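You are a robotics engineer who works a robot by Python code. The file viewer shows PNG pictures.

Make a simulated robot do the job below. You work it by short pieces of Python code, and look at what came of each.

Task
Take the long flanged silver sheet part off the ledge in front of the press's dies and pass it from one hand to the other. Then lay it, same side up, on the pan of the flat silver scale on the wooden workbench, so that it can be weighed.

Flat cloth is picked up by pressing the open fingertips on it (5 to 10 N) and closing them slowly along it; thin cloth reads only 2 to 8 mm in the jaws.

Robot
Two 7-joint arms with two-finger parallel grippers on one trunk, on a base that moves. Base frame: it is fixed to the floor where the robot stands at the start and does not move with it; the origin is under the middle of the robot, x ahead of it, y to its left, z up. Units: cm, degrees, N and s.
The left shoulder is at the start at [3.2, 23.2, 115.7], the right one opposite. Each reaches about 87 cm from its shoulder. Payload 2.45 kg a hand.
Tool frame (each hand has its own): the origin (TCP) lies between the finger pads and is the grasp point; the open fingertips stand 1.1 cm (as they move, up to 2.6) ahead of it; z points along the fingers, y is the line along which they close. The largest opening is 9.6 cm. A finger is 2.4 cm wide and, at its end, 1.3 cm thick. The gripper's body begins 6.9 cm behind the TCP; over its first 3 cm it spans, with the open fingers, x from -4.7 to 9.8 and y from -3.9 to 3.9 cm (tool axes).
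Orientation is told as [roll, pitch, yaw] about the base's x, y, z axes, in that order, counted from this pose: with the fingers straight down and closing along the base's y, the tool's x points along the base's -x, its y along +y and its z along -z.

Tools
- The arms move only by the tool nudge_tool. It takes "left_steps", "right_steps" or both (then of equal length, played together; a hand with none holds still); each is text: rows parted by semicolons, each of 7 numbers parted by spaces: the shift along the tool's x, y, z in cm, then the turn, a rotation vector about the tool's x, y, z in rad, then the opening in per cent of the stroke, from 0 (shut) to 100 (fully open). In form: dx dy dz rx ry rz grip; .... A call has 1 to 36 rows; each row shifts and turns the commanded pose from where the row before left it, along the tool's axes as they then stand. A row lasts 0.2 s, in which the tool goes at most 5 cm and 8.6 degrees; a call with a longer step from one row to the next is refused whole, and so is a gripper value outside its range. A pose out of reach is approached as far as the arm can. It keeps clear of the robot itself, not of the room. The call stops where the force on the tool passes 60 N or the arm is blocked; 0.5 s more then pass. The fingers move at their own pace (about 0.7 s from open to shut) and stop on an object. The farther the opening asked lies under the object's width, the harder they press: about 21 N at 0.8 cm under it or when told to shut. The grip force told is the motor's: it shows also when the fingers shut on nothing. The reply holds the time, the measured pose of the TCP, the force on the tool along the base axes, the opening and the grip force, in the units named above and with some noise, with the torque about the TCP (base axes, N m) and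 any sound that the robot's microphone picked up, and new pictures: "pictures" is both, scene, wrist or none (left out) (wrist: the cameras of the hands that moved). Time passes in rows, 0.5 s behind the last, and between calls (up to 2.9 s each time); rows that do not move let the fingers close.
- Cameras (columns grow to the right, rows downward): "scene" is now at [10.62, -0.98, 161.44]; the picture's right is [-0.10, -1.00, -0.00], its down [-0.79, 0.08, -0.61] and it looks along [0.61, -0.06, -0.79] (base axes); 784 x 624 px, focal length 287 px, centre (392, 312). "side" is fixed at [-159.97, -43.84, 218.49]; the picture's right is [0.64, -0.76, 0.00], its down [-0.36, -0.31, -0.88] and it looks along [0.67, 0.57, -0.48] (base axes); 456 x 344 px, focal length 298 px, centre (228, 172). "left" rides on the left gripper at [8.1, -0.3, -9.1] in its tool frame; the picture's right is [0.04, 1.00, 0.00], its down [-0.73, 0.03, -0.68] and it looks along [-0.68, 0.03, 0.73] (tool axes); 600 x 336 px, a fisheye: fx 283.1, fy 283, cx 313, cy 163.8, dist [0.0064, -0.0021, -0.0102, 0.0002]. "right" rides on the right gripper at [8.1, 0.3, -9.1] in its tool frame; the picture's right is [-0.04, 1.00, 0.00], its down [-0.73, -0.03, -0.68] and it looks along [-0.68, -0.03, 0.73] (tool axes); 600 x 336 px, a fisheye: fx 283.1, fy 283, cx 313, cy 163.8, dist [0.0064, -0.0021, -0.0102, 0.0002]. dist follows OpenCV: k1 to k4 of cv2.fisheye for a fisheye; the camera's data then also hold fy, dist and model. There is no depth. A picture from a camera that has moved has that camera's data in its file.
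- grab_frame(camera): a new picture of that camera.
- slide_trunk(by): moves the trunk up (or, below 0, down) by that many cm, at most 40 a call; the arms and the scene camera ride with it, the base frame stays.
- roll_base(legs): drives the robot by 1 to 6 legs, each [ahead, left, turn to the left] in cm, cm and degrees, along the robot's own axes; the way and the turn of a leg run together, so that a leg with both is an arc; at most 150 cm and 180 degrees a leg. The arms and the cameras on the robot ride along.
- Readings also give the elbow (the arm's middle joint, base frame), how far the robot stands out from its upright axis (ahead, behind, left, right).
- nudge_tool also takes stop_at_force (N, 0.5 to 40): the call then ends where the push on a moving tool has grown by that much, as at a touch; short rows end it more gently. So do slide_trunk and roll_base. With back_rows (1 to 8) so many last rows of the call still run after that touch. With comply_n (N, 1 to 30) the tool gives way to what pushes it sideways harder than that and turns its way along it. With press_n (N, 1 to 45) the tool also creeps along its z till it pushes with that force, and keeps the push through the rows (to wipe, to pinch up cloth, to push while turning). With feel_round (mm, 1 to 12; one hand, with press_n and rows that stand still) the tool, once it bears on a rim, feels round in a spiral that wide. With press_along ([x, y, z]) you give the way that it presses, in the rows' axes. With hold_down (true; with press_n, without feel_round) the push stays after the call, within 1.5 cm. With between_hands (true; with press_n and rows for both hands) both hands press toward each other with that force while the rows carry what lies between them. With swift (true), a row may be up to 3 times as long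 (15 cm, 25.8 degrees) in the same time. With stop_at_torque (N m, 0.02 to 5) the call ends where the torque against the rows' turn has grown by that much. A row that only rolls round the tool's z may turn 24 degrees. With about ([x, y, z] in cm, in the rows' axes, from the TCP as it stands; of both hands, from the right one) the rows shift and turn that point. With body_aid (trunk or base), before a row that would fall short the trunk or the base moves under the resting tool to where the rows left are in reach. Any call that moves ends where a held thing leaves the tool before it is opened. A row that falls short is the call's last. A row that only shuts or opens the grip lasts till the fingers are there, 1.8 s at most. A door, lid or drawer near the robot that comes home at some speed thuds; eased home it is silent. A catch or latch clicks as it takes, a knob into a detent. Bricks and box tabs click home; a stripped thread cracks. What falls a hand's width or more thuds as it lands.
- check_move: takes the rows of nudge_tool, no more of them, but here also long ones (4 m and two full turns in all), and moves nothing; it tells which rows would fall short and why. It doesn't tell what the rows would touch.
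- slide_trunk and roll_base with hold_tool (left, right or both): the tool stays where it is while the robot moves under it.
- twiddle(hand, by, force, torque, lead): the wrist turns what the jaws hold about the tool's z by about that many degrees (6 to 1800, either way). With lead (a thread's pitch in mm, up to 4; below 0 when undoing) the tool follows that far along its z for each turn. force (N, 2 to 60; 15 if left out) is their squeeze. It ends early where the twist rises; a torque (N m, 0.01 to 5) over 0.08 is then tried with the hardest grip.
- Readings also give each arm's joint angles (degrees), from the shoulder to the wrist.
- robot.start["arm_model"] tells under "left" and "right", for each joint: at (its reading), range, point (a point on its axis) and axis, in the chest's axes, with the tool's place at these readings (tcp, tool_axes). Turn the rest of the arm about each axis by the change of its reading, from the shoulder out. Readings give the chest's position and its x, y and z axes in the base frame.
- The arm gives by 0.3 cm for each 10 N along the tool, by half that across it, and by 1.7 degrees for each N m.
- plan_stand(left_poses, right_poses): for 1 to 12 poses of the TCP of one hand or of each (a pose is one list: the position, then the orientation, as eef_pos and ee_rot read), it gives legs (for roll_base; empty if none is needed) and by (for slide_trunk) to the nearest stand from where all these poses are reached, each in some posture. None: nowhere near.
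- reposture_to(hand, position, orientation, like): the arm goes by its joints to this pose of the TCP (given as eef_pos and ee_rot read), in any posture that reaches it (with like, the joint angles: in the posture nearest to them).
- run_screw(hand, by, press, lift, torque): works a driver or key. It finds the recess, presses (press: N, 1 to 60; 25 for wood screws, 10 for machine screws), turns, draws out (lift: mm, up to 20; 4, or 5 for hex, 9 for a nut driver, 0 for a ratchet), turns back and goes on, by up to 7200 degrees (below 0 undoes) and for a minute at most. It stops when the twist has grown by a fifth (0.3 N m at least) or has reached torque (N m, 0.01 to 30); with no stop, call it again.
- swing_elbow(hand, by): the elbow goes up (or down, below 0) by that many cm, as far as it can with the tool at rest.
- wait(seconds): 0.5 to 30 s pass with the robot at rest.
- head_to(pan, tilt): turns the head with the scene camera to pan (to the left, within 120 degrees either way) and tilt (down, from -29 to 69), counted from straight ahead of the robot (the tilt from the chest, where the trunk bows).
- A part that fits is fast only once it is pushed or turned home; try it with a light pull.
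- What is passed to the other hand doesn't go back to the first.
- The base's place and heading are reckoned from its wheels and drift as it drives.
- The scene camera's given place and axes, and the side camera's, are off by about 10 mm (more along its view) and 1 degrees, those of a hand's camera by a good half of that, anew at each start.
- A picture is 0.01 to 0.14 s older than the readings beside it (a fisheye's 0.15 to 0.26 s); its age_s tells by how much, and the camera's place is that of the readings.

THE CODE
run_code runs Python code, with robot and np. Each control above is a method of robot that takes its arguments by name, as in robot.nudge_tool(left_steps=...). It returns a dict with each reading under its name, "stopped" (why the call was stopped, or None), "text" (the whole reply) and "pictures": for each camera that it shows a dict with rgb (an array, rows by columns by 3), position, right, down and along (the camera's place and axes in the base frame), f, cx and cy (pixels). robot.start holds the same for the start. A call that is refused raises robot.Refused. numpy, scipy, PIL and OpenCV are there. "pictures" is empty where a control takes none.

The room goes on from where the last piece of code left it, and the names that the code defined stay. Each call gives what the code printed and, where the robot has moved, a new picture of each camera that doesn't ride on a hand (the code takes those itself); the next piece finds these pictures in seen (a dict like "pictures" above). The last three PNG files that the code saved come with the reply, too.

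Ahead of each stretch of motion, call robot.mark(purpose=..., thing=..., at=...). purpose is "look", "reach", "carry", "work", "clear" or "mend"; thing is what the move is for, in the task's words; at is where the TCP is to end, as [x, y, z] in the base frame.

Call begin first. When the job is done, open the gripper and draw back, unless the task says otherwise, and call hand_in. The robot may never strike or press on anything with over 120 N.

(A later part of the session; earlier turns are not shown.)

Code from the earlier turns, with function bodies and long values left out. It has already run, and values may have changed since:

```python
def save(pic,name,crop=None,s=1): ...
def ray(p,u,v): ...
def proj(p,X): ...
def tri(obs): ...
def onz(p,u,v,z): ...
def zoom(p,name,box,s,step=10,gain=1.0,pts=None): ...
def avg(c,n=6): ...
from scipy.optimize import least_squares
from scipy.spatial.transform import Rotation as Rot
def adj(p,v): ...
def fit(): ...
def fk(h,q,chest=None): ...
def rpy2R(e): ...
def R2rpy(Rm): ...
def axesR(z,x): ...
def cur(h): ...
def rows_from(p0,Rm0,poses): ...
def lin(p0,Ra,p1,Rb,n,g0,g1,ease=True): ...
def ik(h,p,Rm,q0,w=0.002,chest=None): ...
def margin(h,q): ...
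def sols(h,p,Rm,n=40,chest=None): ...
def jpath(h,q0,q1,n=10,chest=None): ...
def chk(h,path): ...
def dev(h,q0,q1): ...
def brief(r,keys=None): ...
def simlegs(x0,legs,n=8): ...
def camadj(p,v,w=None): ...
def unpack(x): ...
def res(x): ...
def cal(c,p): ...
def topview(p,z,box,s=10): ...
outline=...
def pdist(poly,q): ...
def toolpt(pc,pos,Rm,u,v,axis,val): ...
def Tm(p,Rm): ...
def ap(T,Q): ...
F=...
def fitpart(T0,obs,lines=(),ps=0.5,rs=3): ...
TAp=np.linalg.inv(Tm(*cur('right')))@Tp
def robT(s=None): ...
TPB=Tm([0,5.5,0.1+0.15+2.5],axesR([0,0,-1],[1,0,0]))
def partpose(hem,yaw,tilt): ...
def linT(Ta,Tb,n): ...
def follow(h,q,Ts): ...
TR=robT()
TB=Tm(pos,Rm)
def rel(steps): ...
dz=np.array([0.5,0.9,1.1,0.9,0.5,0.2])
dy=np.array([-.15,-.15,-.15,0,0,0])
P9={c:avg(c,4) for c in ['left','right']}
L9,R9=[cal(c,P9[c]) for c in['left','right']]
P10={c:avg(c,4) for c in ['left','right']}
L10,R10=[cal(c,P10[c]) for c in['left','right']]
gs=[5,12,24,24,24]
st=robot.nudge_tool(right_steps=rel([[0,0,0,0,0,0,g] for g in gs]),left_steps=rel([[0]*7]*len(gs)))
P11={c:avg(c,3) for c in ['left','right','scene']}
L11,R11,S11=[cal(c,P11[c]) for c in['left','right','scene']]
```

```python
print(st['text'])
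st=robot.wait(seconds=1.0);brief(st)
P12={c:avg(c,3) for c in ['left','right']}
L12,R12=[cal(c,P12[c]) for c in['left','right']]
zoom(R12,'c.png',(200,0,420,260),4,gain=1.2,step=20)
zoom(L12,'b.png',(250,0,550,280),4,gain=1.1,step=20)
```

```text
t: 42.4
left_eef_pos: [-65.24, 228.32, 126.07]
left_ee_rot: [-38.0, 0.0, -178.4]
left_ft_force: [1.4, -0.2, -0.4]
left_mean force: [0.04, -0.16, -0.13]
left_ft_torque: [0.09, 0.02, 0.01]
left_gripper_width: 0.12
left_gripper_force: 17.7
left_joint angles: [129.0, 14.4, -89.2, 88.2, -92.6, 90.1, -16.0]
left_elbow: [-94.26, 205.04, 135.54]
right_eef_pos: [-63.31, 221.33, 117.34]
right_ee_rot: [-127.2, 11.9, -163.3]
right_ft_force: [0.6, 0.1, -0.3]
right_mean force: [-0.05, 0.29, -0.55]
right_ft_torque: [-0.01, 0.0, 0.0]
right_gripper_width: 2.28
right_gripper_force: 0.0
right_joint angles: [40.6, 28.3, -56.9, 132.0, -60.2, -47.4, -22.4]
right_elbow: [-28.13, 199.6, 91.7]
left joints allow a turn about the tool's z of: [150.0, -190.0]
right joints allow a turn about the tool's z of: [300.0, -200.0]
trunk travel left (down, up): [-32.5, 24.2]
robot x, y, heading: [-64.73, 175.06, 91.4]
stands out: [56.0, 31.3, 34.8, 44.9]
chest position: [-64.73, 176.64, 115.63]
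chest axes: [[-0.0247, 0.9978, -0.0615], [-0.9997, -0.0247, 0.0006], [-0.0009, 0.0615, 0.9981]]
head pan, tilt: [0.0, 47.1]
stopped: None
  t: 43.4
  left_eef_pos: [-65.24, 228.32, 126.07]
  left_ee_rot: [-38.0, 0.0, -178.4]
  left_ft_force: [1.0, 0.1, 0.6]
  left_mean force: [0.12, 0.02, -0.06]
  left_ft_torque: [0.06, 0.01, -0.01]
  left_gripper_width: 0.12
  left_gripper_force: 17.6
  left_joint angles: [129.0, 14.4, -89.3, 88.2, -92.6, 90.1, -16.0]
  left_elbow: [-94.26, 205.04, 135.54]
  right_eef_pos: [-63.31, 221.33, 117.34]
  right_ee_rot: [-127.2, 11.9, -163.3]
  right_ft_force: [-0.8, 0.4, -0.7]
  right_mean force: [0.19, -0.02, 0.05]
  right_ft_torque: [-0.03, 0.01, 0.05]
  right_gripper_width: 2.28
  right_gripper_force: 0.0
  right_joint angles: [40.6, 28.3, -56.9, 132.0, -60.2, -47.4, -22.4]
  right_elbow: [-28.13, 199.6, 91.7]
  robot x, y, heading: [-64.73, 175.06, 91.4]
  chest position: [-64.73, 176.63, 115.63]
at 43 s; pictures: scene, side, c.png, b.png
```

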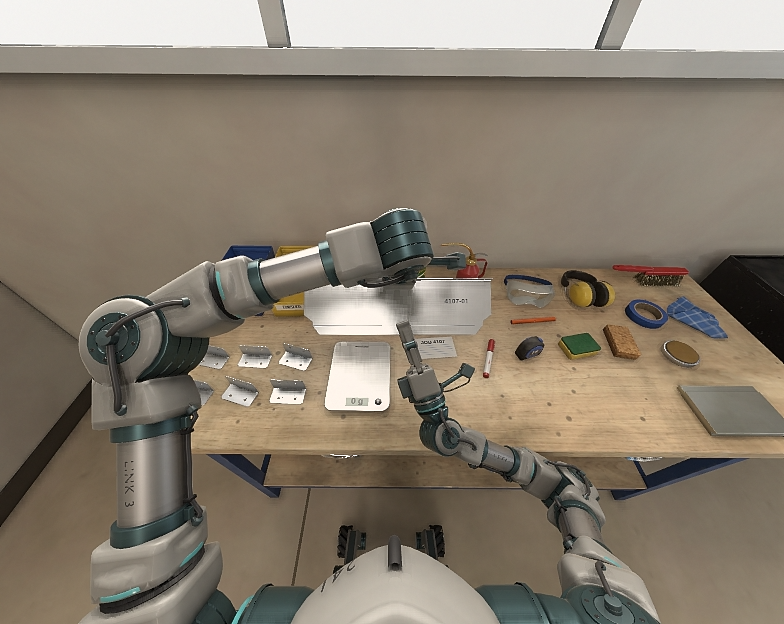

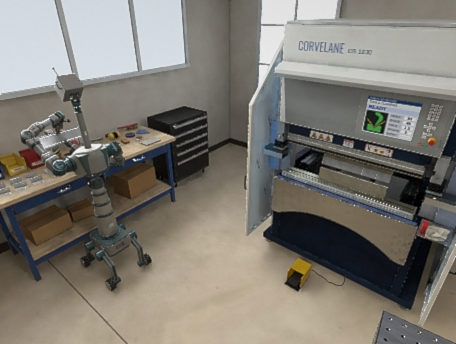

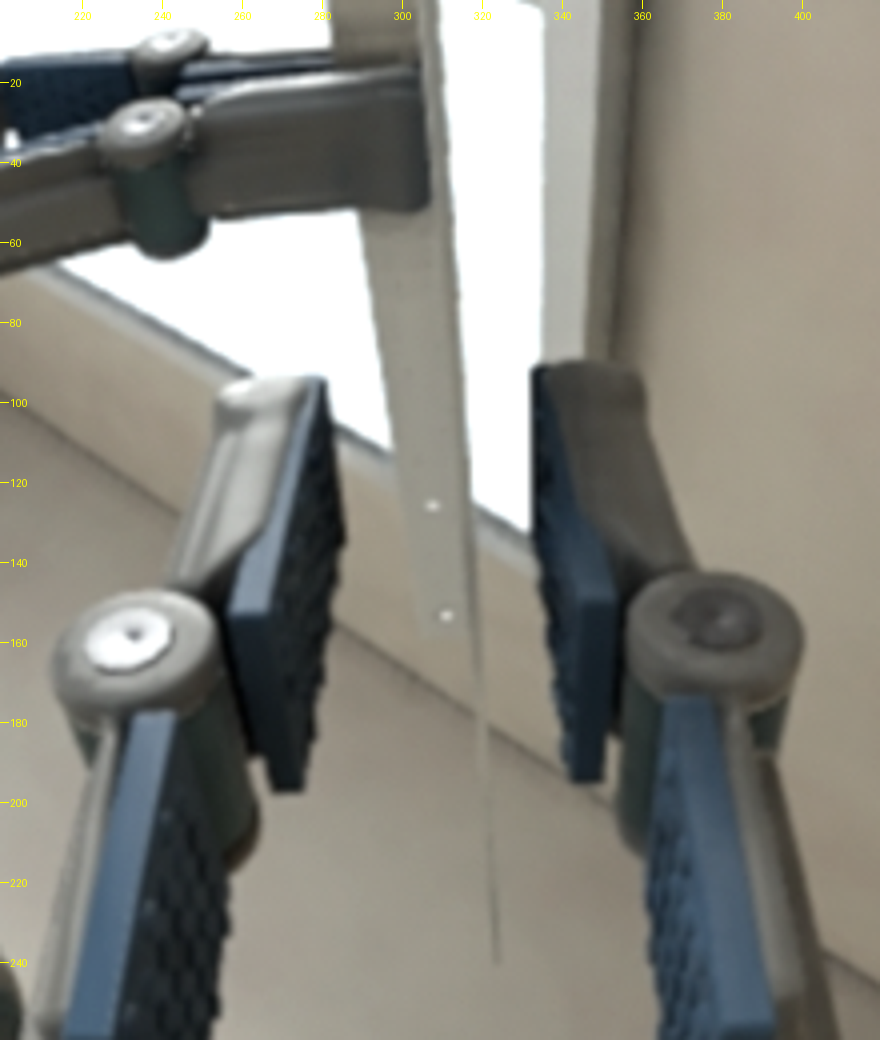

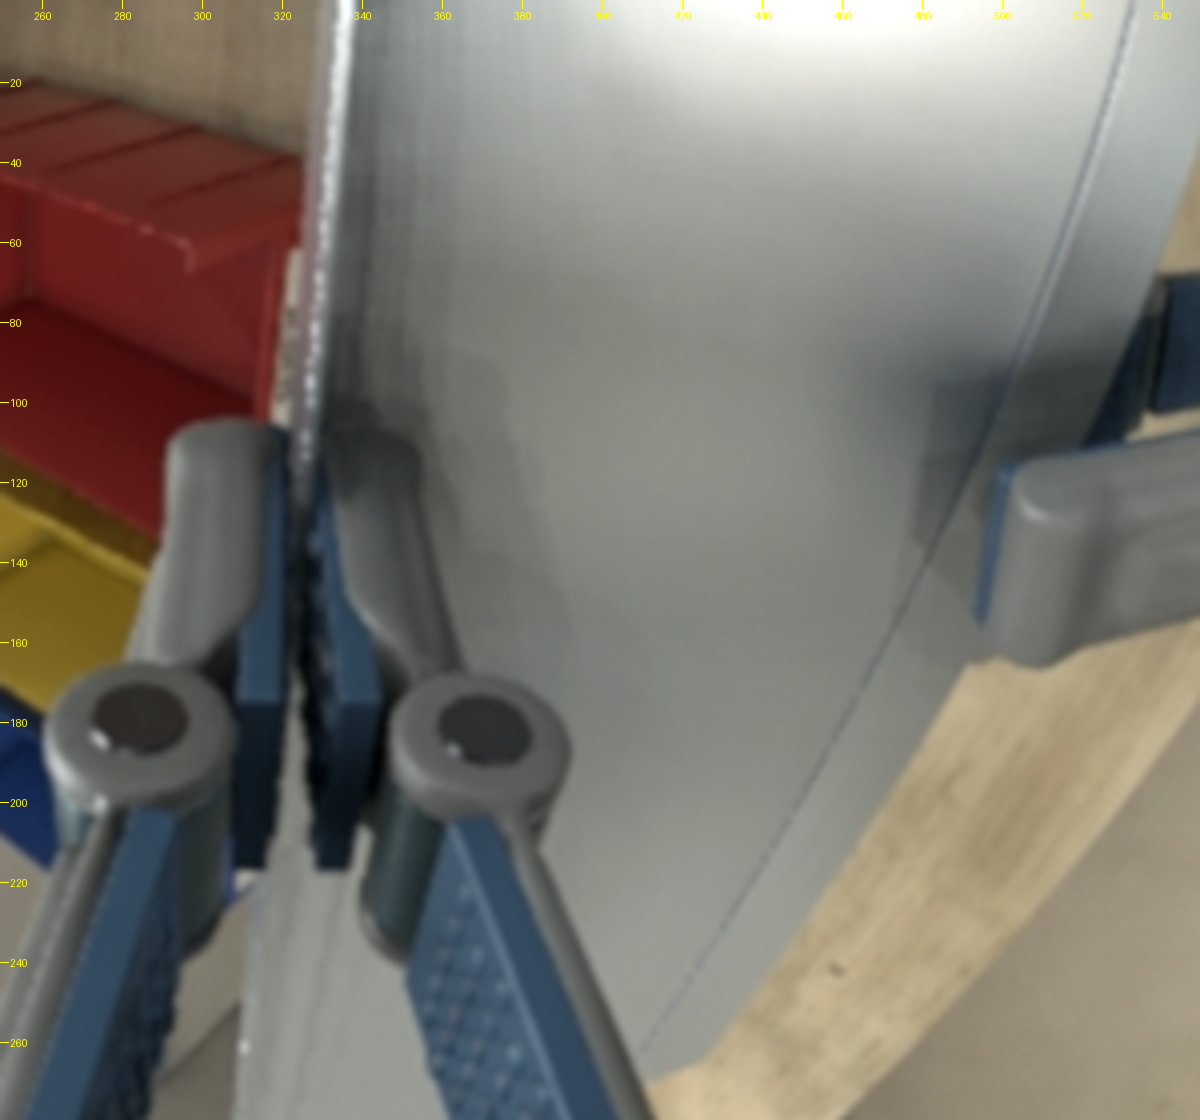

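```python
TB=Tm(*cur('left'));Tp=Tm(*cur('right'))@TAp
obs=[(R12,F['hole2'],307.5,126),(R12,F['hole1'],311,153.3),(R12,F['frontL'],323.5,240),(L12,F['frontL'],426,264)]
lines=[(L12,(-5.55,.2),549,38),(L12,(-5.55,.2),520,112),(L12,(-5.55,.2),490,167),(L12,(-3.7,.3),533,2),(L12,(-3.7,.3),482,140),(L12,(-3.7,.3),414,255),
 (L12,(5.5,2.15),336,5),(L12,(5.5,2.15),329,80),(R12,(5.5,2.15),282.5,8),(R12,(5.5,2.15),289.5,57),(R12,(5.5,2.15),296.5,108),(R12,(-5.55,0),309.5,10),(R12,(-5.55,0),316.5,110),(R12,(-5.55,0),321.5,200)]
Tp=fitpart(Tp,obs,lines,ps=0.6,rs=5);TBp=np.linalg.inv(TB)@Tp
print('TCP in part',np.linalg.inv(TBp)[:3,3].round(2),'part euler',Rot.from_matrix(Tp[:3,:3]).as_euler('xyz',degrees=True).round(1))
print('rel rot',np.degrees(Rot.from_matrix(TPB[:3,:3].T@np.linalg.inv(TBp)[:3,:3]).as_rotvec()).round(1))
tiltP=Rot.from_matrix(Tp[:3,:3]).as_euler('xyz',degrees=True)[0]
cen=np.array([-72.8,230.8]);yawP=-36;PANZ=91.8
nP=np.array([-np.sin(np.radians(yawP)),np.cos(np.radians(yawP))]);hemP=np.r_[cen-5.55*nP,PANZ]
Thov=partpose(hemP+[0,0,2.5],yawP,tiltP)
TBh=Thov@np.linalg.inv(TBp);TA=Tm(*cur('right'))
# right hand: draw back along the sheet, then aside to the right
nw=Tp[:3,1]
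def bez(P,t):
    P=[np.array(p,float) for p in P]
    while len(P)>1:P=[a+(b-a)*t for a,b in zip(P[:-1],P[1:])]
    return P[0]
sm=lambda t:(lambda t:3*t*t-2*t**3)(np.clip(t,0,1))
ez=lambda t:(lambda t:0.3*t+0.7*(3*t*t-2*t**3))(np.clip(t,0,1))
N=22
pA1=ap(TR,[44,-29,114])[0]
RA1=TR[:3,:3]@axesR([np.cos(.3)*np.cos(.35),np.sin(.3)*np.cos(.35),np.sin(.35)],[0,-1,0])
rvA=Rot.from_matrix(TA[:3,:3].T@RA1).as_rotvec();rvB=Rot.from_matrix(TB[:3,:3].T@TBh[:3,:3]).as_rotvec()
pathA=[];pathB=[];right=-TR[:3,1]
for i in range(1,N+1):
    t=i/N;ta=ez(i/14)
    pathA.append((bez([TA[:3,3],TA[:3,3]-6*nw,TA[:3,3]-5*nw+12*right,pA1],ta),TA[:3,:3]@Rot.from_rotvec(rvA*sm((i-4)/10)).as_matrix(),24+36*sm((i-3)/8)))
    tb=ez(t)
    pathB.append((bez([TB[:3,3],TB[:3,3]+7*nw,TBh[:3,3]+[0,2,22],TBh[:3,3]+[0,0,10],TBh[:3,3]],tb),TB[:3,:3]@Rot.from_rotvec(rvB*sm((t-0.2)/0.65)).as_matrix(),0))
grid=np.array([[u,n,0] for u in np.linspace(-19,19,39) for n in np.linspace(-5.5,5.5,12)])
qa=np.array(st['right_joint angles']);qb=np.array(st['left_joint angles'])
for (pa,Ra,ga),(pb,Rb,_) in zip(pathA,pathB):
    Tq=Tm(pb,Rb)@TBp;G=ap(Tq,grid);o=ga*.048
    hand=ap(Tm(pa,Ra),[[sx*1.2,sy*o,z] for sx in(1,-1) for sy in(1,-1) for z in(2.5,0,-2)]+[[9.8,0,-6.9],[-4.7,0,-6.9]])
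    dmin=np.linalg.norm(G[:,None]-hand[None],axis=2).min()
    qa,e1=ik('right',pa,Ra,qa);qb,e2=ik('left',pb,Rb,qb)
    print(round(dmin,1),'low',G[:,2].min().round(1),'ymax',G[:,1].max().round(1),'xmin',G[:,0].min().round(1),qa.round(),qb.round(),round(e1+e2,2),ap(np.linalg.inv(TR),fk('right',qa)[2][[3,5]]).round().tolist())
rowsA=rows_from(TA[:3,3],TA[:3,:3],pathA);rowsB=rows_from(TB[:3,3],TB[:3,:3],pathB)
print(robot.check_move(left_steps=rowsB,right_steps=rowsA)['text'])
```

```text
fit [ 0.58  0.38 -0.4  -0.14  0.02 -0.15] 1.6
TCP in part [-0.52  5.72  3.08] part euler [37.9 -0.   1.1]
rel rot [ 0.1 -0.3 -0.4]
0.7 low 117.0 ymax 230.8 xmin -83.8 [ 40.  29. -57. 132. -61. -47. -22.] [128.  14. -90.  86. -93.  90. -17.] 0.0 [[23.0, -37.0, 91.0], [31.0, -9.0, 105.0]]
0.7 low 117.4 ymax 231.3 xmin -83.8 [ 39.  29. -57. 133. -63. -47. -21.] [128.  13. -90.  85. -93.  90. -18.] 0.0 [[23.0, -38.0, 91.0], [30.0, -10.0, 104.0]]
1.1 low 117.7 ymax 231.9 xmin -84.0 [ 37.  30. -57. 134. -64. -47. -20.] [128.  13. -90.  83. -93.  90. -20.] 0.0 [[22.0, -38.0, 91.0], [30.0, -10.0, 104.0]]
2.5 low 118.0 ymax 232.6 xmin -84.3 [ 36.  32. -57. 135. -65. -47. -19.] [128.  13. -90.  82. -93.  89. -21.] 0.0 [[21.0, -39.0, 91.0], [29.0, -11.0, 103.0]]
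3.8 low 118.1 ymax 233.2 xmin -84.7 [ 34.  35. -56. 137. -66. -47. -17.] [128.  13. -90.  80. -93.  89. -23.] 0.0 [[20.0, -41.0, 91.0], [28.0, -13.0, 103.0]]
4.6 low 118.0 ymax 233.5 xmin -85.2 [ 32.  39. -55. 140. -65. -48. -16.] [128.  14. -90.  80. -93.  88. -24.] 0.0 [[19.0, -43.0, 92.0], [27.0, -15.0, 103.0]]
4.8 low 117.7 ymax 234.6 xmin -86.0 [ 30.  44. -52. 142. -62. -48. -13.] [127.  15. -90.  81. -93.  87. -27.] 0.0 [[17.0, -46.0, 93.0], [27.0, -17.0, 103.0]]
4.3 low 117.0 ymax 235.9 xmin -87.0 [ 29.  51. -49. 144. -60. -48.  -9.] [126.  17. -89.  82. -94.  85. -29.] 0.18 [[15.0, -48.0, 95.0], [26.0, -20.0, 104.0]]
3.4 low 116.0 ymax 237.2 xmin -88.0 [ 28.  58. -47. 144. -60. -48.  -1.] [124.  19. -89.  84. -94.  83. -32.] 0.95 [[14.0, -51.0, 98.0], [27.0, -23.0, 104.0]]
4.4 low 114.7 ymax 238.5 xmin -89.0 [ 29.  68. -47. 144. -59. -49.   9.] [123.  22. -89.  87. -94.  81. -35.] 1.32 [[12.0, -54.0, 103.0], [27.0, -26.0, 104.0]]
8.1 low 113.2 ymax 239.7 xmin -89.8 [ 31.  77. -49. 144. -59. -50.  18.] [121.  25. -89.  89. -94.  78. -39.] 1.28 [[10.0, -56.0, 108.0], [27.0, -29.0, 105.0]]
11.4 low 111.3 ymax 240.9 xmin -90.5 [ 33.  84. -51. 144. -59. -51.  26.] [119.  27. -89.  92. -95.  76. -42.] 0.92 [[8.0, -57.0, 112.0], [26.0, -32.0, 106.0]]
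13.8 low 109.3 ymax 241.9 xmin -91.0 [ 34.  90. -53. 144. -59. -50.  32.] [116.  30. -89.  95. -95.  73. -45.] 0.4 [[6.0, -58.0, 114.0], [26.0, -34.0, 107.0]]
15.1 low 107.2 ymax 242.8 xmin -91.3 [ 34.  93. -53. 144. -60. -50.  35.] [114.  32. -89.  97. -95.  70. -48.] 0.0 [[5.0, -58.0, 116.0], [25.0, -35.0, 107.0]]
15.5 low 105.0 ymax 243.5 xmin -91.5 [ 34.  93. -53. 144. -60. -50.  35.] [112.  34. -90.  99. -96.  67. -51.] 0.0 [[5.0, -58.0, 116.0], [25.0, -35.0, 107.0]]
16.2 low 102.9 ymax 244.0 xmin -91.5 [ 34.  93. -53. 144. -60. -50.  35.] [110.  35. -90. 100. -97.  65. -54.] 0.0 [[5.0, -58.0, 116.0], [25.0, -35.0, 107.0]]
17.0 low 100.9 ymax 244.4 xmin -91.4 [ 34.  93. -53. 144. -60. -50.  35.] [108.  36. -91. 102. -98.  63. -55.] 0.0 [[5.0, -58.0, 116.0], [25.0, -35.0, 107.0]]
17.8 low 99.1 ymax 244.6 xmin -91.4 [ 34.  93. -53. 144. -60. -50.  35.] [106.  37. -92. 102. -99.  61. -56.] 0.0 [[5.0, -58.0, 116.0], [25.0, -35.0, 107.0]]
18.5 low 97.4 ymax 244.6 xmin -91.4 [ 34.  93. -53. 144. -60. -50.  35.] [ 105.   37.  -92.  103. -101.   60.  -55.] 0.0 [[5.0, -58.0, 116.0], [25.0, -35.0, 107.0]]
19.1 low 96.1 ymax 244.6 xmin -91.4 [ 34.  93. -53. 144. -60. -50.  35.] [ 104.   37.  -93.  104. -102.   59.  -55.] 0.0 [[5.0, -58.0, 116.0], [25.0, -35.0, 107.0]]
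19.6 low 95.0 ymax 244.5 xmin -91.4 [ 34.  93. -53. 144. -60. -50.  35.] [ 103.   37.  -94.  104. -103.   58.  -54.] 0.0 [[5.0, -58.0, 116.0], [25.0, -35.0, 107.0]]
20.0 low 94.3 ymax 244.5 xmin -91.4 [ 34.  93. -53. 144. -60. -50.  35.] [ 102.   37.  -94.  104. -104.   57.  -54.] 0.0 [[5.0, -58.0, 116.0], [25.0, -35.0, 107.0]]
right hand would fall short: row 9, 10, 11, 12 (row 9: joint 4 at its end (1 is at the shoulder); short by 3.2 cm and 3.0 degrees; another posture of the arm reaches the last pose; with body_aid the robot looks for a place from which the rows are in reach)
at 43 s; pictures: scene, side
```

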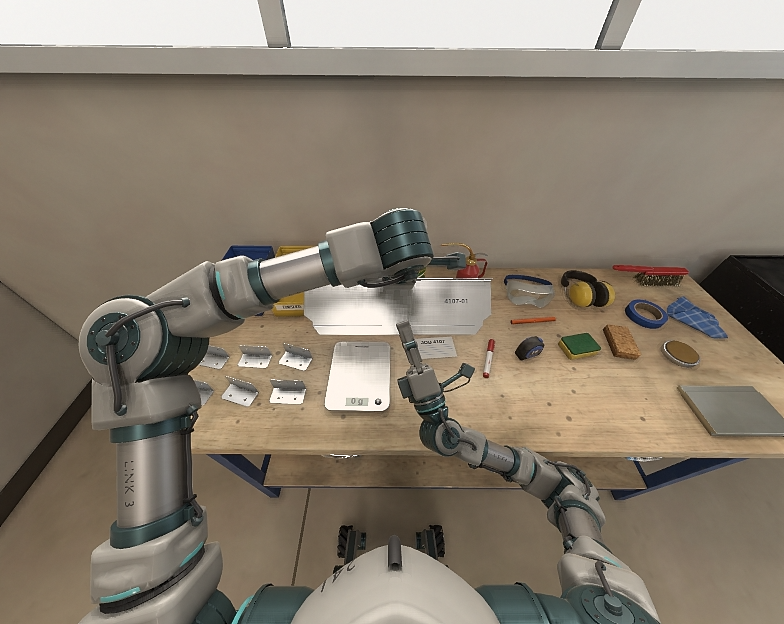

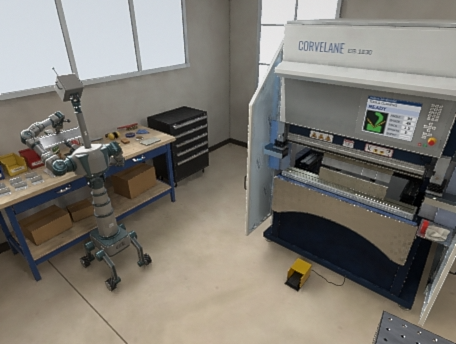

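```python
def fit2(T0,TB,Lc,Rc,obsL,linL,obsR,linR,fingR):
    def f(v,out=False):
        T=T0@Tm(v[:3],Rot.from_rotvec(np.radians(v[3:6])).as_matrix())
        Lq=camadj(Lc,v[6:12]);Rq=camadj(Rc,v[12:18])
        r=list(v[:3]/1)+list(v[3:6]/8)+list(v[6:12]/.3)+list(v[12:18]/.4)
        for p,ob,li in((Lq,obsL,linL),(Rq,obsR,linR)):
            for q,u,w in ob: r+=list((proj(p,ap(T,q))[0]-[u,w])/0.8)
            for (n,w),u,vv in li:
                a=ap(T,[0,n,w])[0];O,Dd=ray(p,u,vv);nn=np.cross(a-O,T[:3,0]);nn/=np.linalg.norm(nn);r.append(Dd@nn*285/0.8)
        for q,u,w in(([1.2,-.1,2.45],322,107),([1.2,.1,2.45],327,107),([1.2,-.2,-1.9],319.5,174.5),([1.2,.2,-1.9],333.5,174.5),([-1.2,-.25,-1.9],315.5,216.5),([-1.2,.25,-1.9],328.5,216.5)):
            r+=list((proj(Lq,ap(TB,q))[0]-[u,w])/1.5)
        for q,u,w in fingR: r+=list((proj(Rq,ap(TB,q))[0]-[u,w])/1.2)
        r.append(ap(np.linalg.inv(TB)@T,[0,5.5,1.2])[0][1]/0.05)
        return T if out else np.array(r)
    s=least_squares(f,np.zeros(18),loss='soft_l1');print(s.x.round(2),np.sqrt(np.mean(s.fun**2)).round(2));print(s.fun[18:].round(1));return f(s.x,True),s.x
obsR=[(F['hole2'],307.5,126),(F['hole1'],311,153.3),(F['frontL']-[0,0,.2],323.5,240)]
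obsL=[(F['frontL'],426,264)]
linL=[l[1:] for l in lines if l[0] is L12];linR=[l[1:] for l in lines if l[0] is R12]
Tp,vv=fit2(Tm(*cur('right'))@TAp,TB,L12,R12,obsL,linL,obsR,linR,[([1.2,.1,2.45],304,16.5),([1.2,.1,-1.9],243,21)])
print('euler',Rot.from_matrix(Tp[:3,:3]).as_euler('xyz',degrees=True).round(1),'TCP in part',(np.linalg.inv(Tp)@TB)[:3,3].round(2))
zoom(R12,'c.png',(230,0,340,110),10,gain=1.2)
zoom(L12,'b.png',(400,0,600,290),4,gain=1.1,step=20)
```

```text
[ 0.15  0.58 -0.48 -0.01 -0.65  0.33 -0.13 -0.01  0.3  -0.18 -0.16 -0.25
 -0.06  0.26 -0.06  0.08  0.59  0.05] 0.51
[-0.5  0.1  0.4  1.1 -0.1 -0.4  0.3 -1.1  0.6 -0.7  0.5 -0.1 -0.1 -0.7
 -0.5  0.5  0.4  0.2 -0.6 -0.   0.3 -0.4  0.1 -0.3 -0.3 -0.2  1.  -0.2
 -0.4  0.1  0.3  0.3 -0.   0.5  0.7 -0.  -0.1  0.3  0.6]
euler [38.  -0.9  1.1] TCP in part [0.   5.53 3.14]
at 43 s; pictures: c.png, b.png
```

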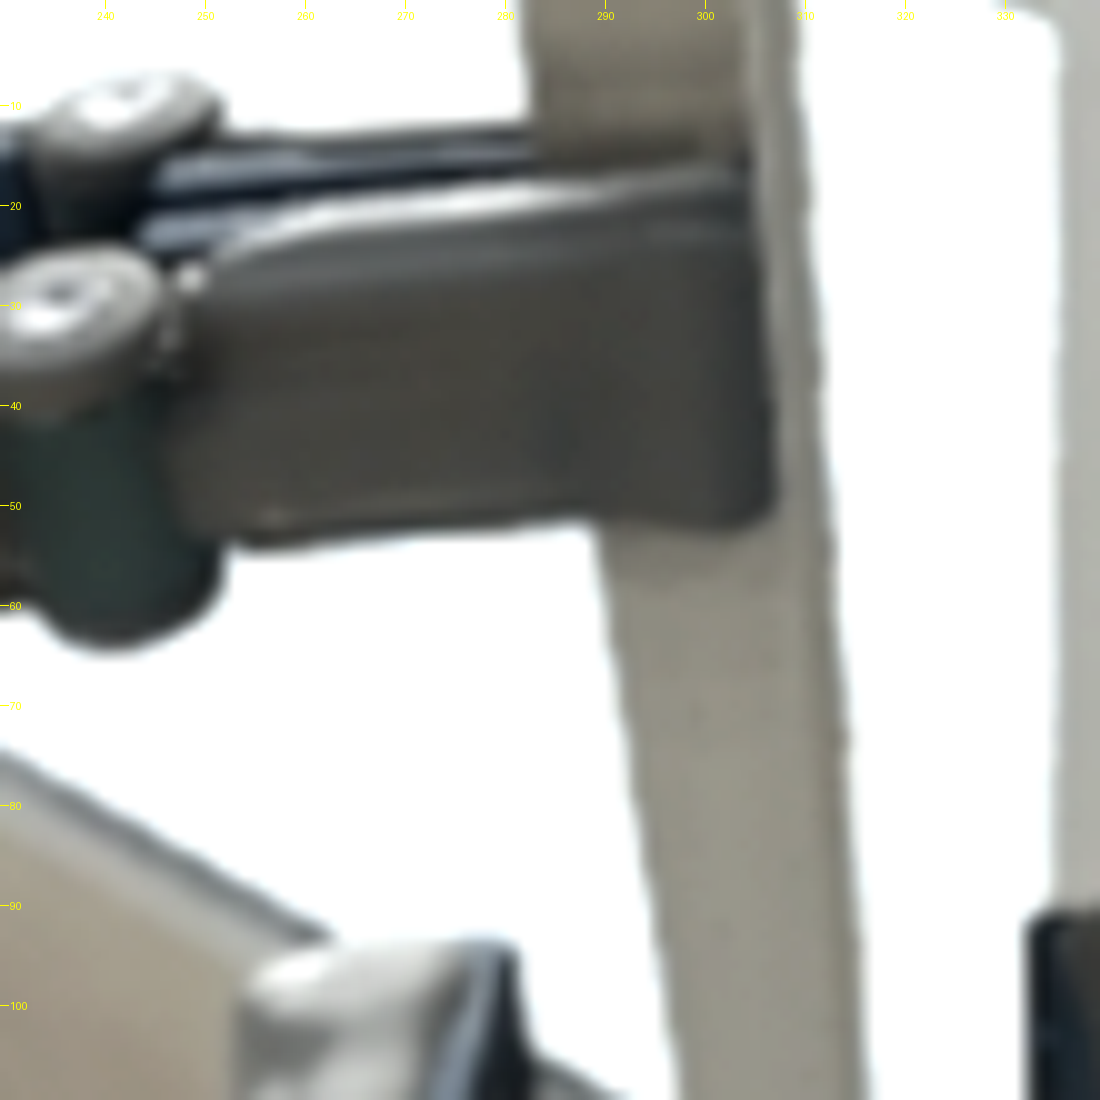

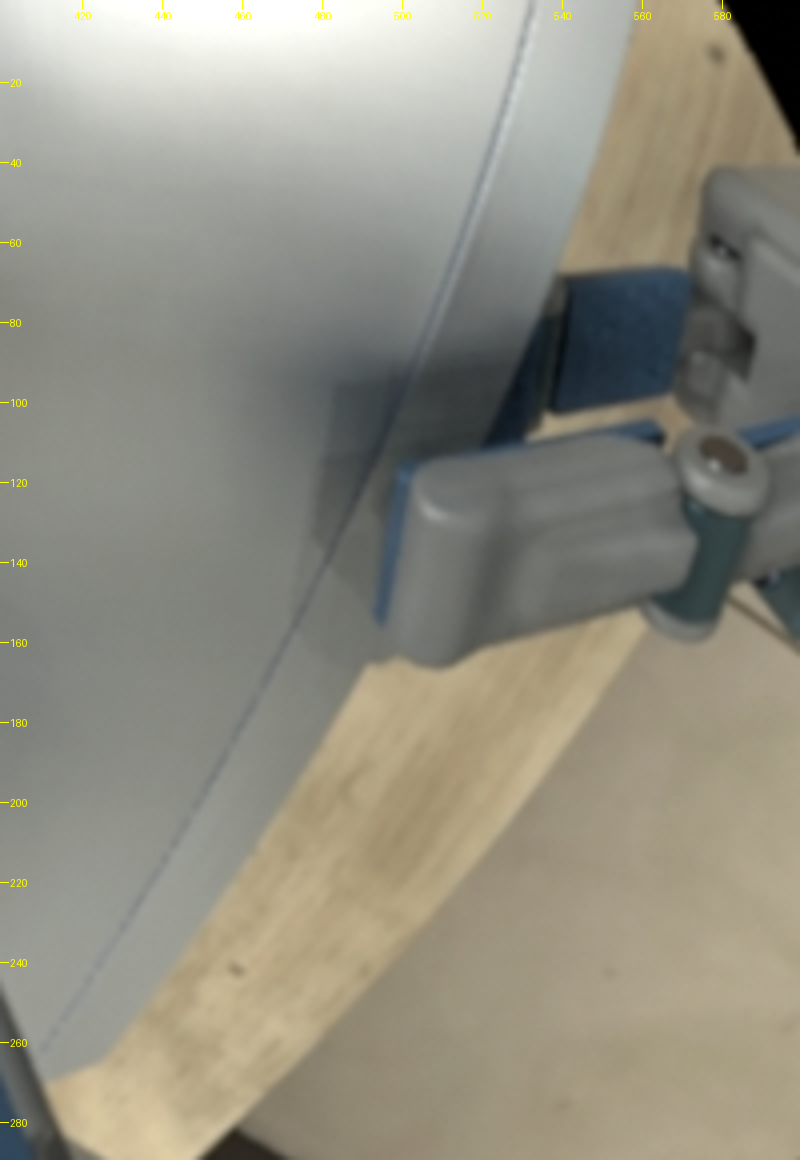

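```python
TpA=Tm(*cur('right'))@TAp
def rq(u,v,n): return toolpt(R12,TpA[:3,3],TpA[:3,:3],u,v,1,n)
print('before: hem top',rq(281.5,10,-5.55),rq(293,90,-5.55),'hem under',rq(289,10,-5.55),' root under',rq(309.7,10,5.45),rq(314.5,85,5.45))
print('after: hem top',rq(304.5,10,-5.55),'hem under',rq(309.5,10,-5.55),rq(316.5,110,-5.55),'flange top',rq(282.5,8,5.5),rq(289.5,57,5.5),rq(297,108,5.5),'holes',rq(307.5,126,5.5),rq(311,153.3,5.5),'B tip',rq(305,18,5.4),rq(307,42,4.5))
print('cam in part frame',ap(np.linalg.inv(TpA),R12['position']).round(2))
```

```text
before: hem top [ 8.96 -5.55  0.17] [ 6.4  -5.55  0.18] hem under [ 8.94 -5.55  0.02]  root under [ 2.33  5.45 -0.05] [-4.86  5.45 -0.04]
after: hem top [ 8.92 -5.55 -0.31] hem under [ 8.91 -5.55 -0.41] [ 5.48 -5.55 -0.43] flange top [2.59 5.5  1.68] [-1.73  5.5   1.68] [-7.84  5.5   1.68] holes [-10.72   5.5    0.9 ] [-16.14   5.5    0.84] B tip [1.74 5.4  0.29] [0.37 4.5  0.24]
cam in part frame [[ 12.11 -10.89  -0.59]]
at 43 s; pictures: none, as the robot has not moved
```

```python
piv=np.array([0,5.5,1.1])
Tn=TB@np.linalg.inv(Tm([0,5.5,2.82],TPB[:3,:3]))
Tp=Tn@Tm(piv,Rot.from_euler('x',2.2,degrees=True).as_matrix())@Tm(-piv,np.eye(3))
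TBp=np.linalg.inv(TB)@Tp;tiltP=Rot.from_matrix(Tp[:3,:3]).as_euler('xyz',degrees=True)[0];print(tiltP)
Thov=partpose(hemP+[0,0,2.0],yawP,tiltP);TBh=Thov@np.linalg.inv(TBp)
N=24
pA1=ap(TR,[48,-29,114])[0]
RA1=TR[:3,:3]@axesR([np.cos(.3)*np.cos(.5),np.sin(.3)*np.cos(.5),np.sin(.5)],[0,-1,0])
rvA=Rot.from_matrix(TA[:3,:3].T@RA1).as_rotvec();rvB=Rot.from_matrix(TB[:3,:3].T@TBh[:3,:3]).as_rotvec()
pathA=[];pathB=[]
for i in range(1,N+1):
    t=i/N;ta=ez(i/13)
    pathA.append((bez([TA[:3,3],TA[:3,3]-4.5*nw,TA[:3,3]-3*nw+12*right,pA1],ta),TA[:3,:3]@Rot.from_rotvec(rvA*sm((i-5)/8)).as_matrix(),24+36*sm((i-4)/8)))
    tb=ez(t)
    pathB.append((bez([TB[:3,3],TB[:3,3]+9*nw,TBh[:3,3]+[2,4,24],TBh[:3,3]+[0,0,10],TBh[:3,3]],tb),TB[:3,:3]@Rot.from_rotvec(rvB*sm((t-0.28)/0.6)).as_matrix(),0))
qa=np.array(st['right_joint angles']);qb=np.array(st['left_joint angles'])
grid=np.array([[u,n,0] for u in np.linspace(-19,19,77) for n in np.linspace(-5.5,5.5,23) if pdist(outline,(u,n))<0.05]+[[u,5.5,1.8] for u in(-19,19)])
for (pa,Ra,ga),(pb,Rb,_) in zip(pathA,pathB):
    Tq=Tm(pb,Rb)@TBp;G=ap(Tq,grid);o=ga*.048
    hand=ap(Tm(pa,Ra),[[sx*1.2,sy*o,z] for sx in(1,-1) for sy in(1,-1) for z in(2.5,0,-2)]+[[9.8,0,-6.9],[-4.7,0,-6.9]])
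    dmin=np.linalg.norm(G[:,None]-hand[None],axis=2).min()
    db=np.linalg.norm(G[:,None]-np.array([[-90.2,233.1,94.6],[-94,234,94.6],[-89.9,223,94.6]])[None],axis=2).min()
    qa,e1=ik('right',pa,Ra,qa);qb,e2=ik('left',pb,Rb,qb)
    print(round(dmin,1),'brk',round(db,1),'low',G[:,2].min().round(1),'ymax',G[:,1].max().round(1),qa[3].round(),margin('left',qb).round(),round(e1+e2,2),ap(np.linalg.inv(TR),fk('right',qa)[2][[3,5]]).round().tolist())
rowsA=rows_from(TA[:3,3],TA[:3,:3],pathA);rowsB=rows_from(TB[:3,3],TB[:3,:3],pathB)
print(robot.check_move(left_steps=rowsB,right_steps=rowsA)['text'])
```

```text
40.2
0.5 brk 24.4 low 117.1 ymax 231.1 132.0 25.0 0.0 [[23.0, -37.0, 91.0], [31.0, -9.0, 105.0]]
0.4 brk 24.8 low 117.5 ymax 231.7 132.0 25.0 0.0 [[23.0, -38.0, 91.0], [30.0, -10.0, 104.0]]
1.1 brk 25.1 low 118.0 ymax 232.4 134.0 25.0 0.0 [[22.0, -38.0, 91.0], [30.0, -10.0, 104.0]]
2.5 brk 25.5 low 118.4 ymax 233.1 135.0 26.0 0.0 [[21.0, -40.0, 91.0], [29.0, -12.0, 104.0]]
3.7 brk 25.7 low 118.7 ymax 233.8 136.0 26.0 0.0 [[20.0, -42.0, 92.0], [29.0, -13.0, 103.0]]
4.5 brk 25.8 low 118.8 ymax 234.5 138.0 26.0 0.0 [[19.0, -44.0, 93.0], [29.0, -16.0, 103.0]]
4.9 brk 25.6 low 118.7 ymax 235.1 139.0 27.0 0.0 [[17.0, -47.0, 94.0], [29.0, -19.0, 103.0]]
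4.9 brk 25.2 low 118.4 ymax 235.4 140.0 27.0 0.0 [[15.0, -49.0, 96.0], [29.0, -22.0, 103.0]]
5.7 brk 24.5 low 117.7 ymax 235.8 140.0 29.0 0.0 [[13.0, -52.0, 99.0], [29.0, -25.0, 104.0]]
7.6 brk 23.5 low 116.7 ymax 236.8 139.0 30.0 0.0 [[11.0, -54.0, 102.0], [30.0, -28.0, 104.0]]
9.4 brk 21.9 low 115.4 ymax 237.9 137.0 32.0 0.0 [[10.0, -55.0, 104.0], [30.0, -31.0, 104.0]]
11.5 brk 20.0 low 113.9 ymax 238.9 135.0 35.0 0.0 [[9.0, -56.0, 107.0], [30.0, -33.0, 104.0]]
13.4 brk 18.0 low 112.1 ymax 240.0 134.0 37.0 0.0 [[8.0, -56.0, 108.0], [31.0, -34.0, 104.0]]
13.8 brk 15.9 low 110.1 ymax 240.9 134.0 40.0 0.0 [[8.0, -56.0, 108.0], [31.0, -34.0, 104.0]]
13.9 brk 13.7 low 108.0 ymax 241.8 134.0 43.0 0.0 [[8.0, -56.0, 108.0], [31.0, -34.0, 104.0]]
14.4 brk 11.5 low 105.9 ymax 242.6 134.0 46.0 0.0 [[8.0, -56.0, 108.0], [31.0, -34.0, 104.0]]
15.3 brk 9.4 low 103.7 ymax 243.2 134.0 44.0 0.0 [[8.0, -56.0, 108.0], [31.0, -34.0, 104.0]]
16.4 brk 7.5 low 101.7 ymax 243.7 134.0 42.0 0.0 [[8.0, -56.0, 108.0], [31.0, -34.0, 104.0]]
17.1 brk 5.9 low 99.8 ymax 244.1 134.0 41.0 0.0 [[8.0, -56.0, 108.0], [31.0, -34.0, 104.0]]
17.6 brk 4.6 low 98.1 ymax 244.4 134.0 40.0 0.0 [[8.0, -56.0, 108.0], [31.0, -34.0, 104.0]]
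18.1 brk 3.6 low 96.6 ymax 244.4 134.0 39.0 0.0 [[8.0, -56.0, 108.0], [31.0, -34.0, 104.0]]
18.5 brk 3.0 low 95.4 ymax 244.3 134.0 39.0 0.0 [[8.0, -56.0, 108.0], [31.0, -34.0, 104.0]]
18.8 brk 2.9 low 94.5 ymax 244.3 134.0 39.0 0.0 [[8.0, -56.0, 108.0], [31.0, -34.0, 104.0]]
19.1 brk 3.0 low 93.8 ymax 244.3 134.0 38.0 0.0 [[8.0, -56.0, 108.0], [31.0, -34.0, 104.0]]
every row is in reach
at 43 s; pictures: scene, side
```

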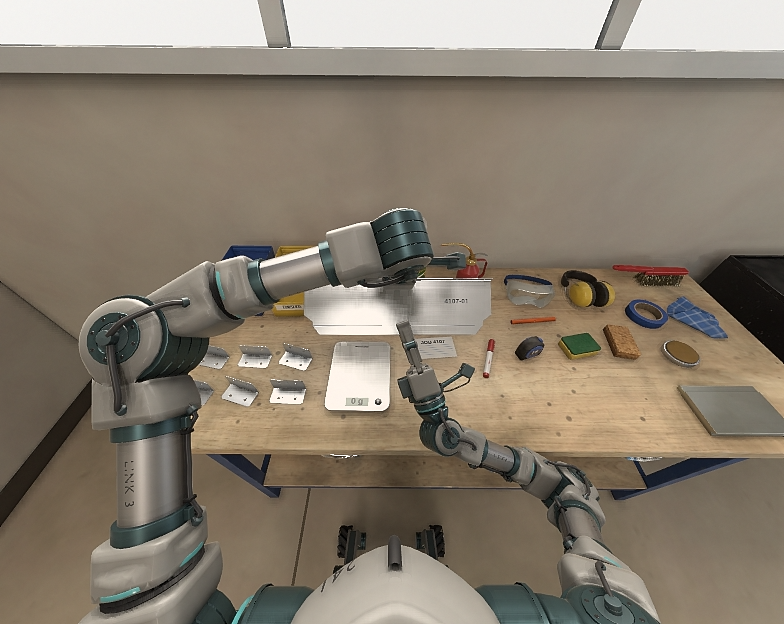

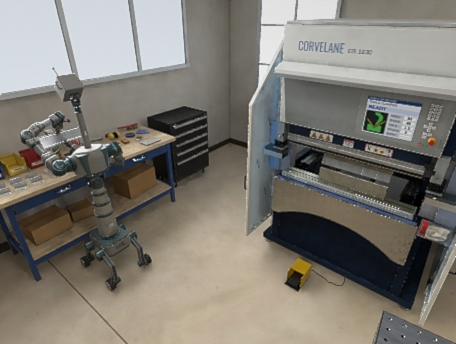

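```python
pathA=[(p,Rm,min(60,38+3*i)) for i,(p,Rm,g) in enumerate(pathA)]
rowsA=rows_from(TA[:3,3],TA[:3,:3],pathA)
Tfin=partpose(hemP,yawP,0)@np.linalg.inv(TBp)
robot.mark(purpose='carry',thing='long flanged silver sheet part',at=Tfin[:3,3].round(1).tolist())
st=robot.nudge_tool(left_steps=rowsB,right_steps=rowsA);brief(st)
print('want',TBh[:3,3].round(2),R2rpy(TBh[:3,:3]).round(1))
P13={c:avg(c,4) for c in ['left','right','scene']}
L13,R13,S13=[cal(c,P13[c]) for c in['left','right','scene']]
TB=Tm(*cur('left'));Tp=TB@TBp
corn=np.r_[np.c_[outline,np.zeros(len(outline))],[[-19,5.5,1.8],[19,5.5,1.8]]]
zoom(S13,'a.png',(270,290,470,430),7,gain=0.95,pts=ap(Tp,corn))
zoom(L13,'b.png',(200,0,600,336),3,gain=1.0,step=20,pts=ap(Tp,corn))
zoom(R13,'c.png',(200,0,600,336),3,gain=1.0,step=20,pts=ap(Tp,corn))
```

```text
stopped: None
  t: 49.3
  left_eef_pos: [-72.01, 231.83, 103.39]
  left_ee_rot: [-38.1, 0.0, 143.9]
  left_ft_force: [0.9, 0.6, -4.3]
  left_ft_torque: [0.09, -0.03, 0.02]
  left_gripper_width: 0.12
  left_gripper_force: 17.4
  left_joint angles: [100.9, 38.0, -93.8, 106.3, -105.9, 57.0, -52.7]
  left_elbow: [-107.68, 205.59, 119.91]
  right_eef_pos: [-36.92, 223.64, 113.89]
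  right_ee_rot: [-119.1, 7.3, -165.3]
  right_ft_force: [0.3, 0.9, 0.7]
  right_ft_torque: [0.04, -0.01, 0.01]
  right_gripper_width: 5.67
  right_gripper_force: 0.1
  right_joint angles: [16.1, 77.3, -32.0, 133.4, -71.5, -45.5, 33.9]
  right_elbow: [-8.64, 183.87, 107.72]
  left joints allow a turn about the tool's z of: [120.0, -230.0]
  right joints allow a turn about the tool's z of: [320.0, -200.0]
  robot x, y, heading: [-64.74, 175.06, 91.4]
  chest position: [-64.71, 176.5, 116.12]
want [-72.14 231.71 103.13] [-38.   0. 144.]
at 49 s; pictures: scene, side, a.png, b.png, c.png
```

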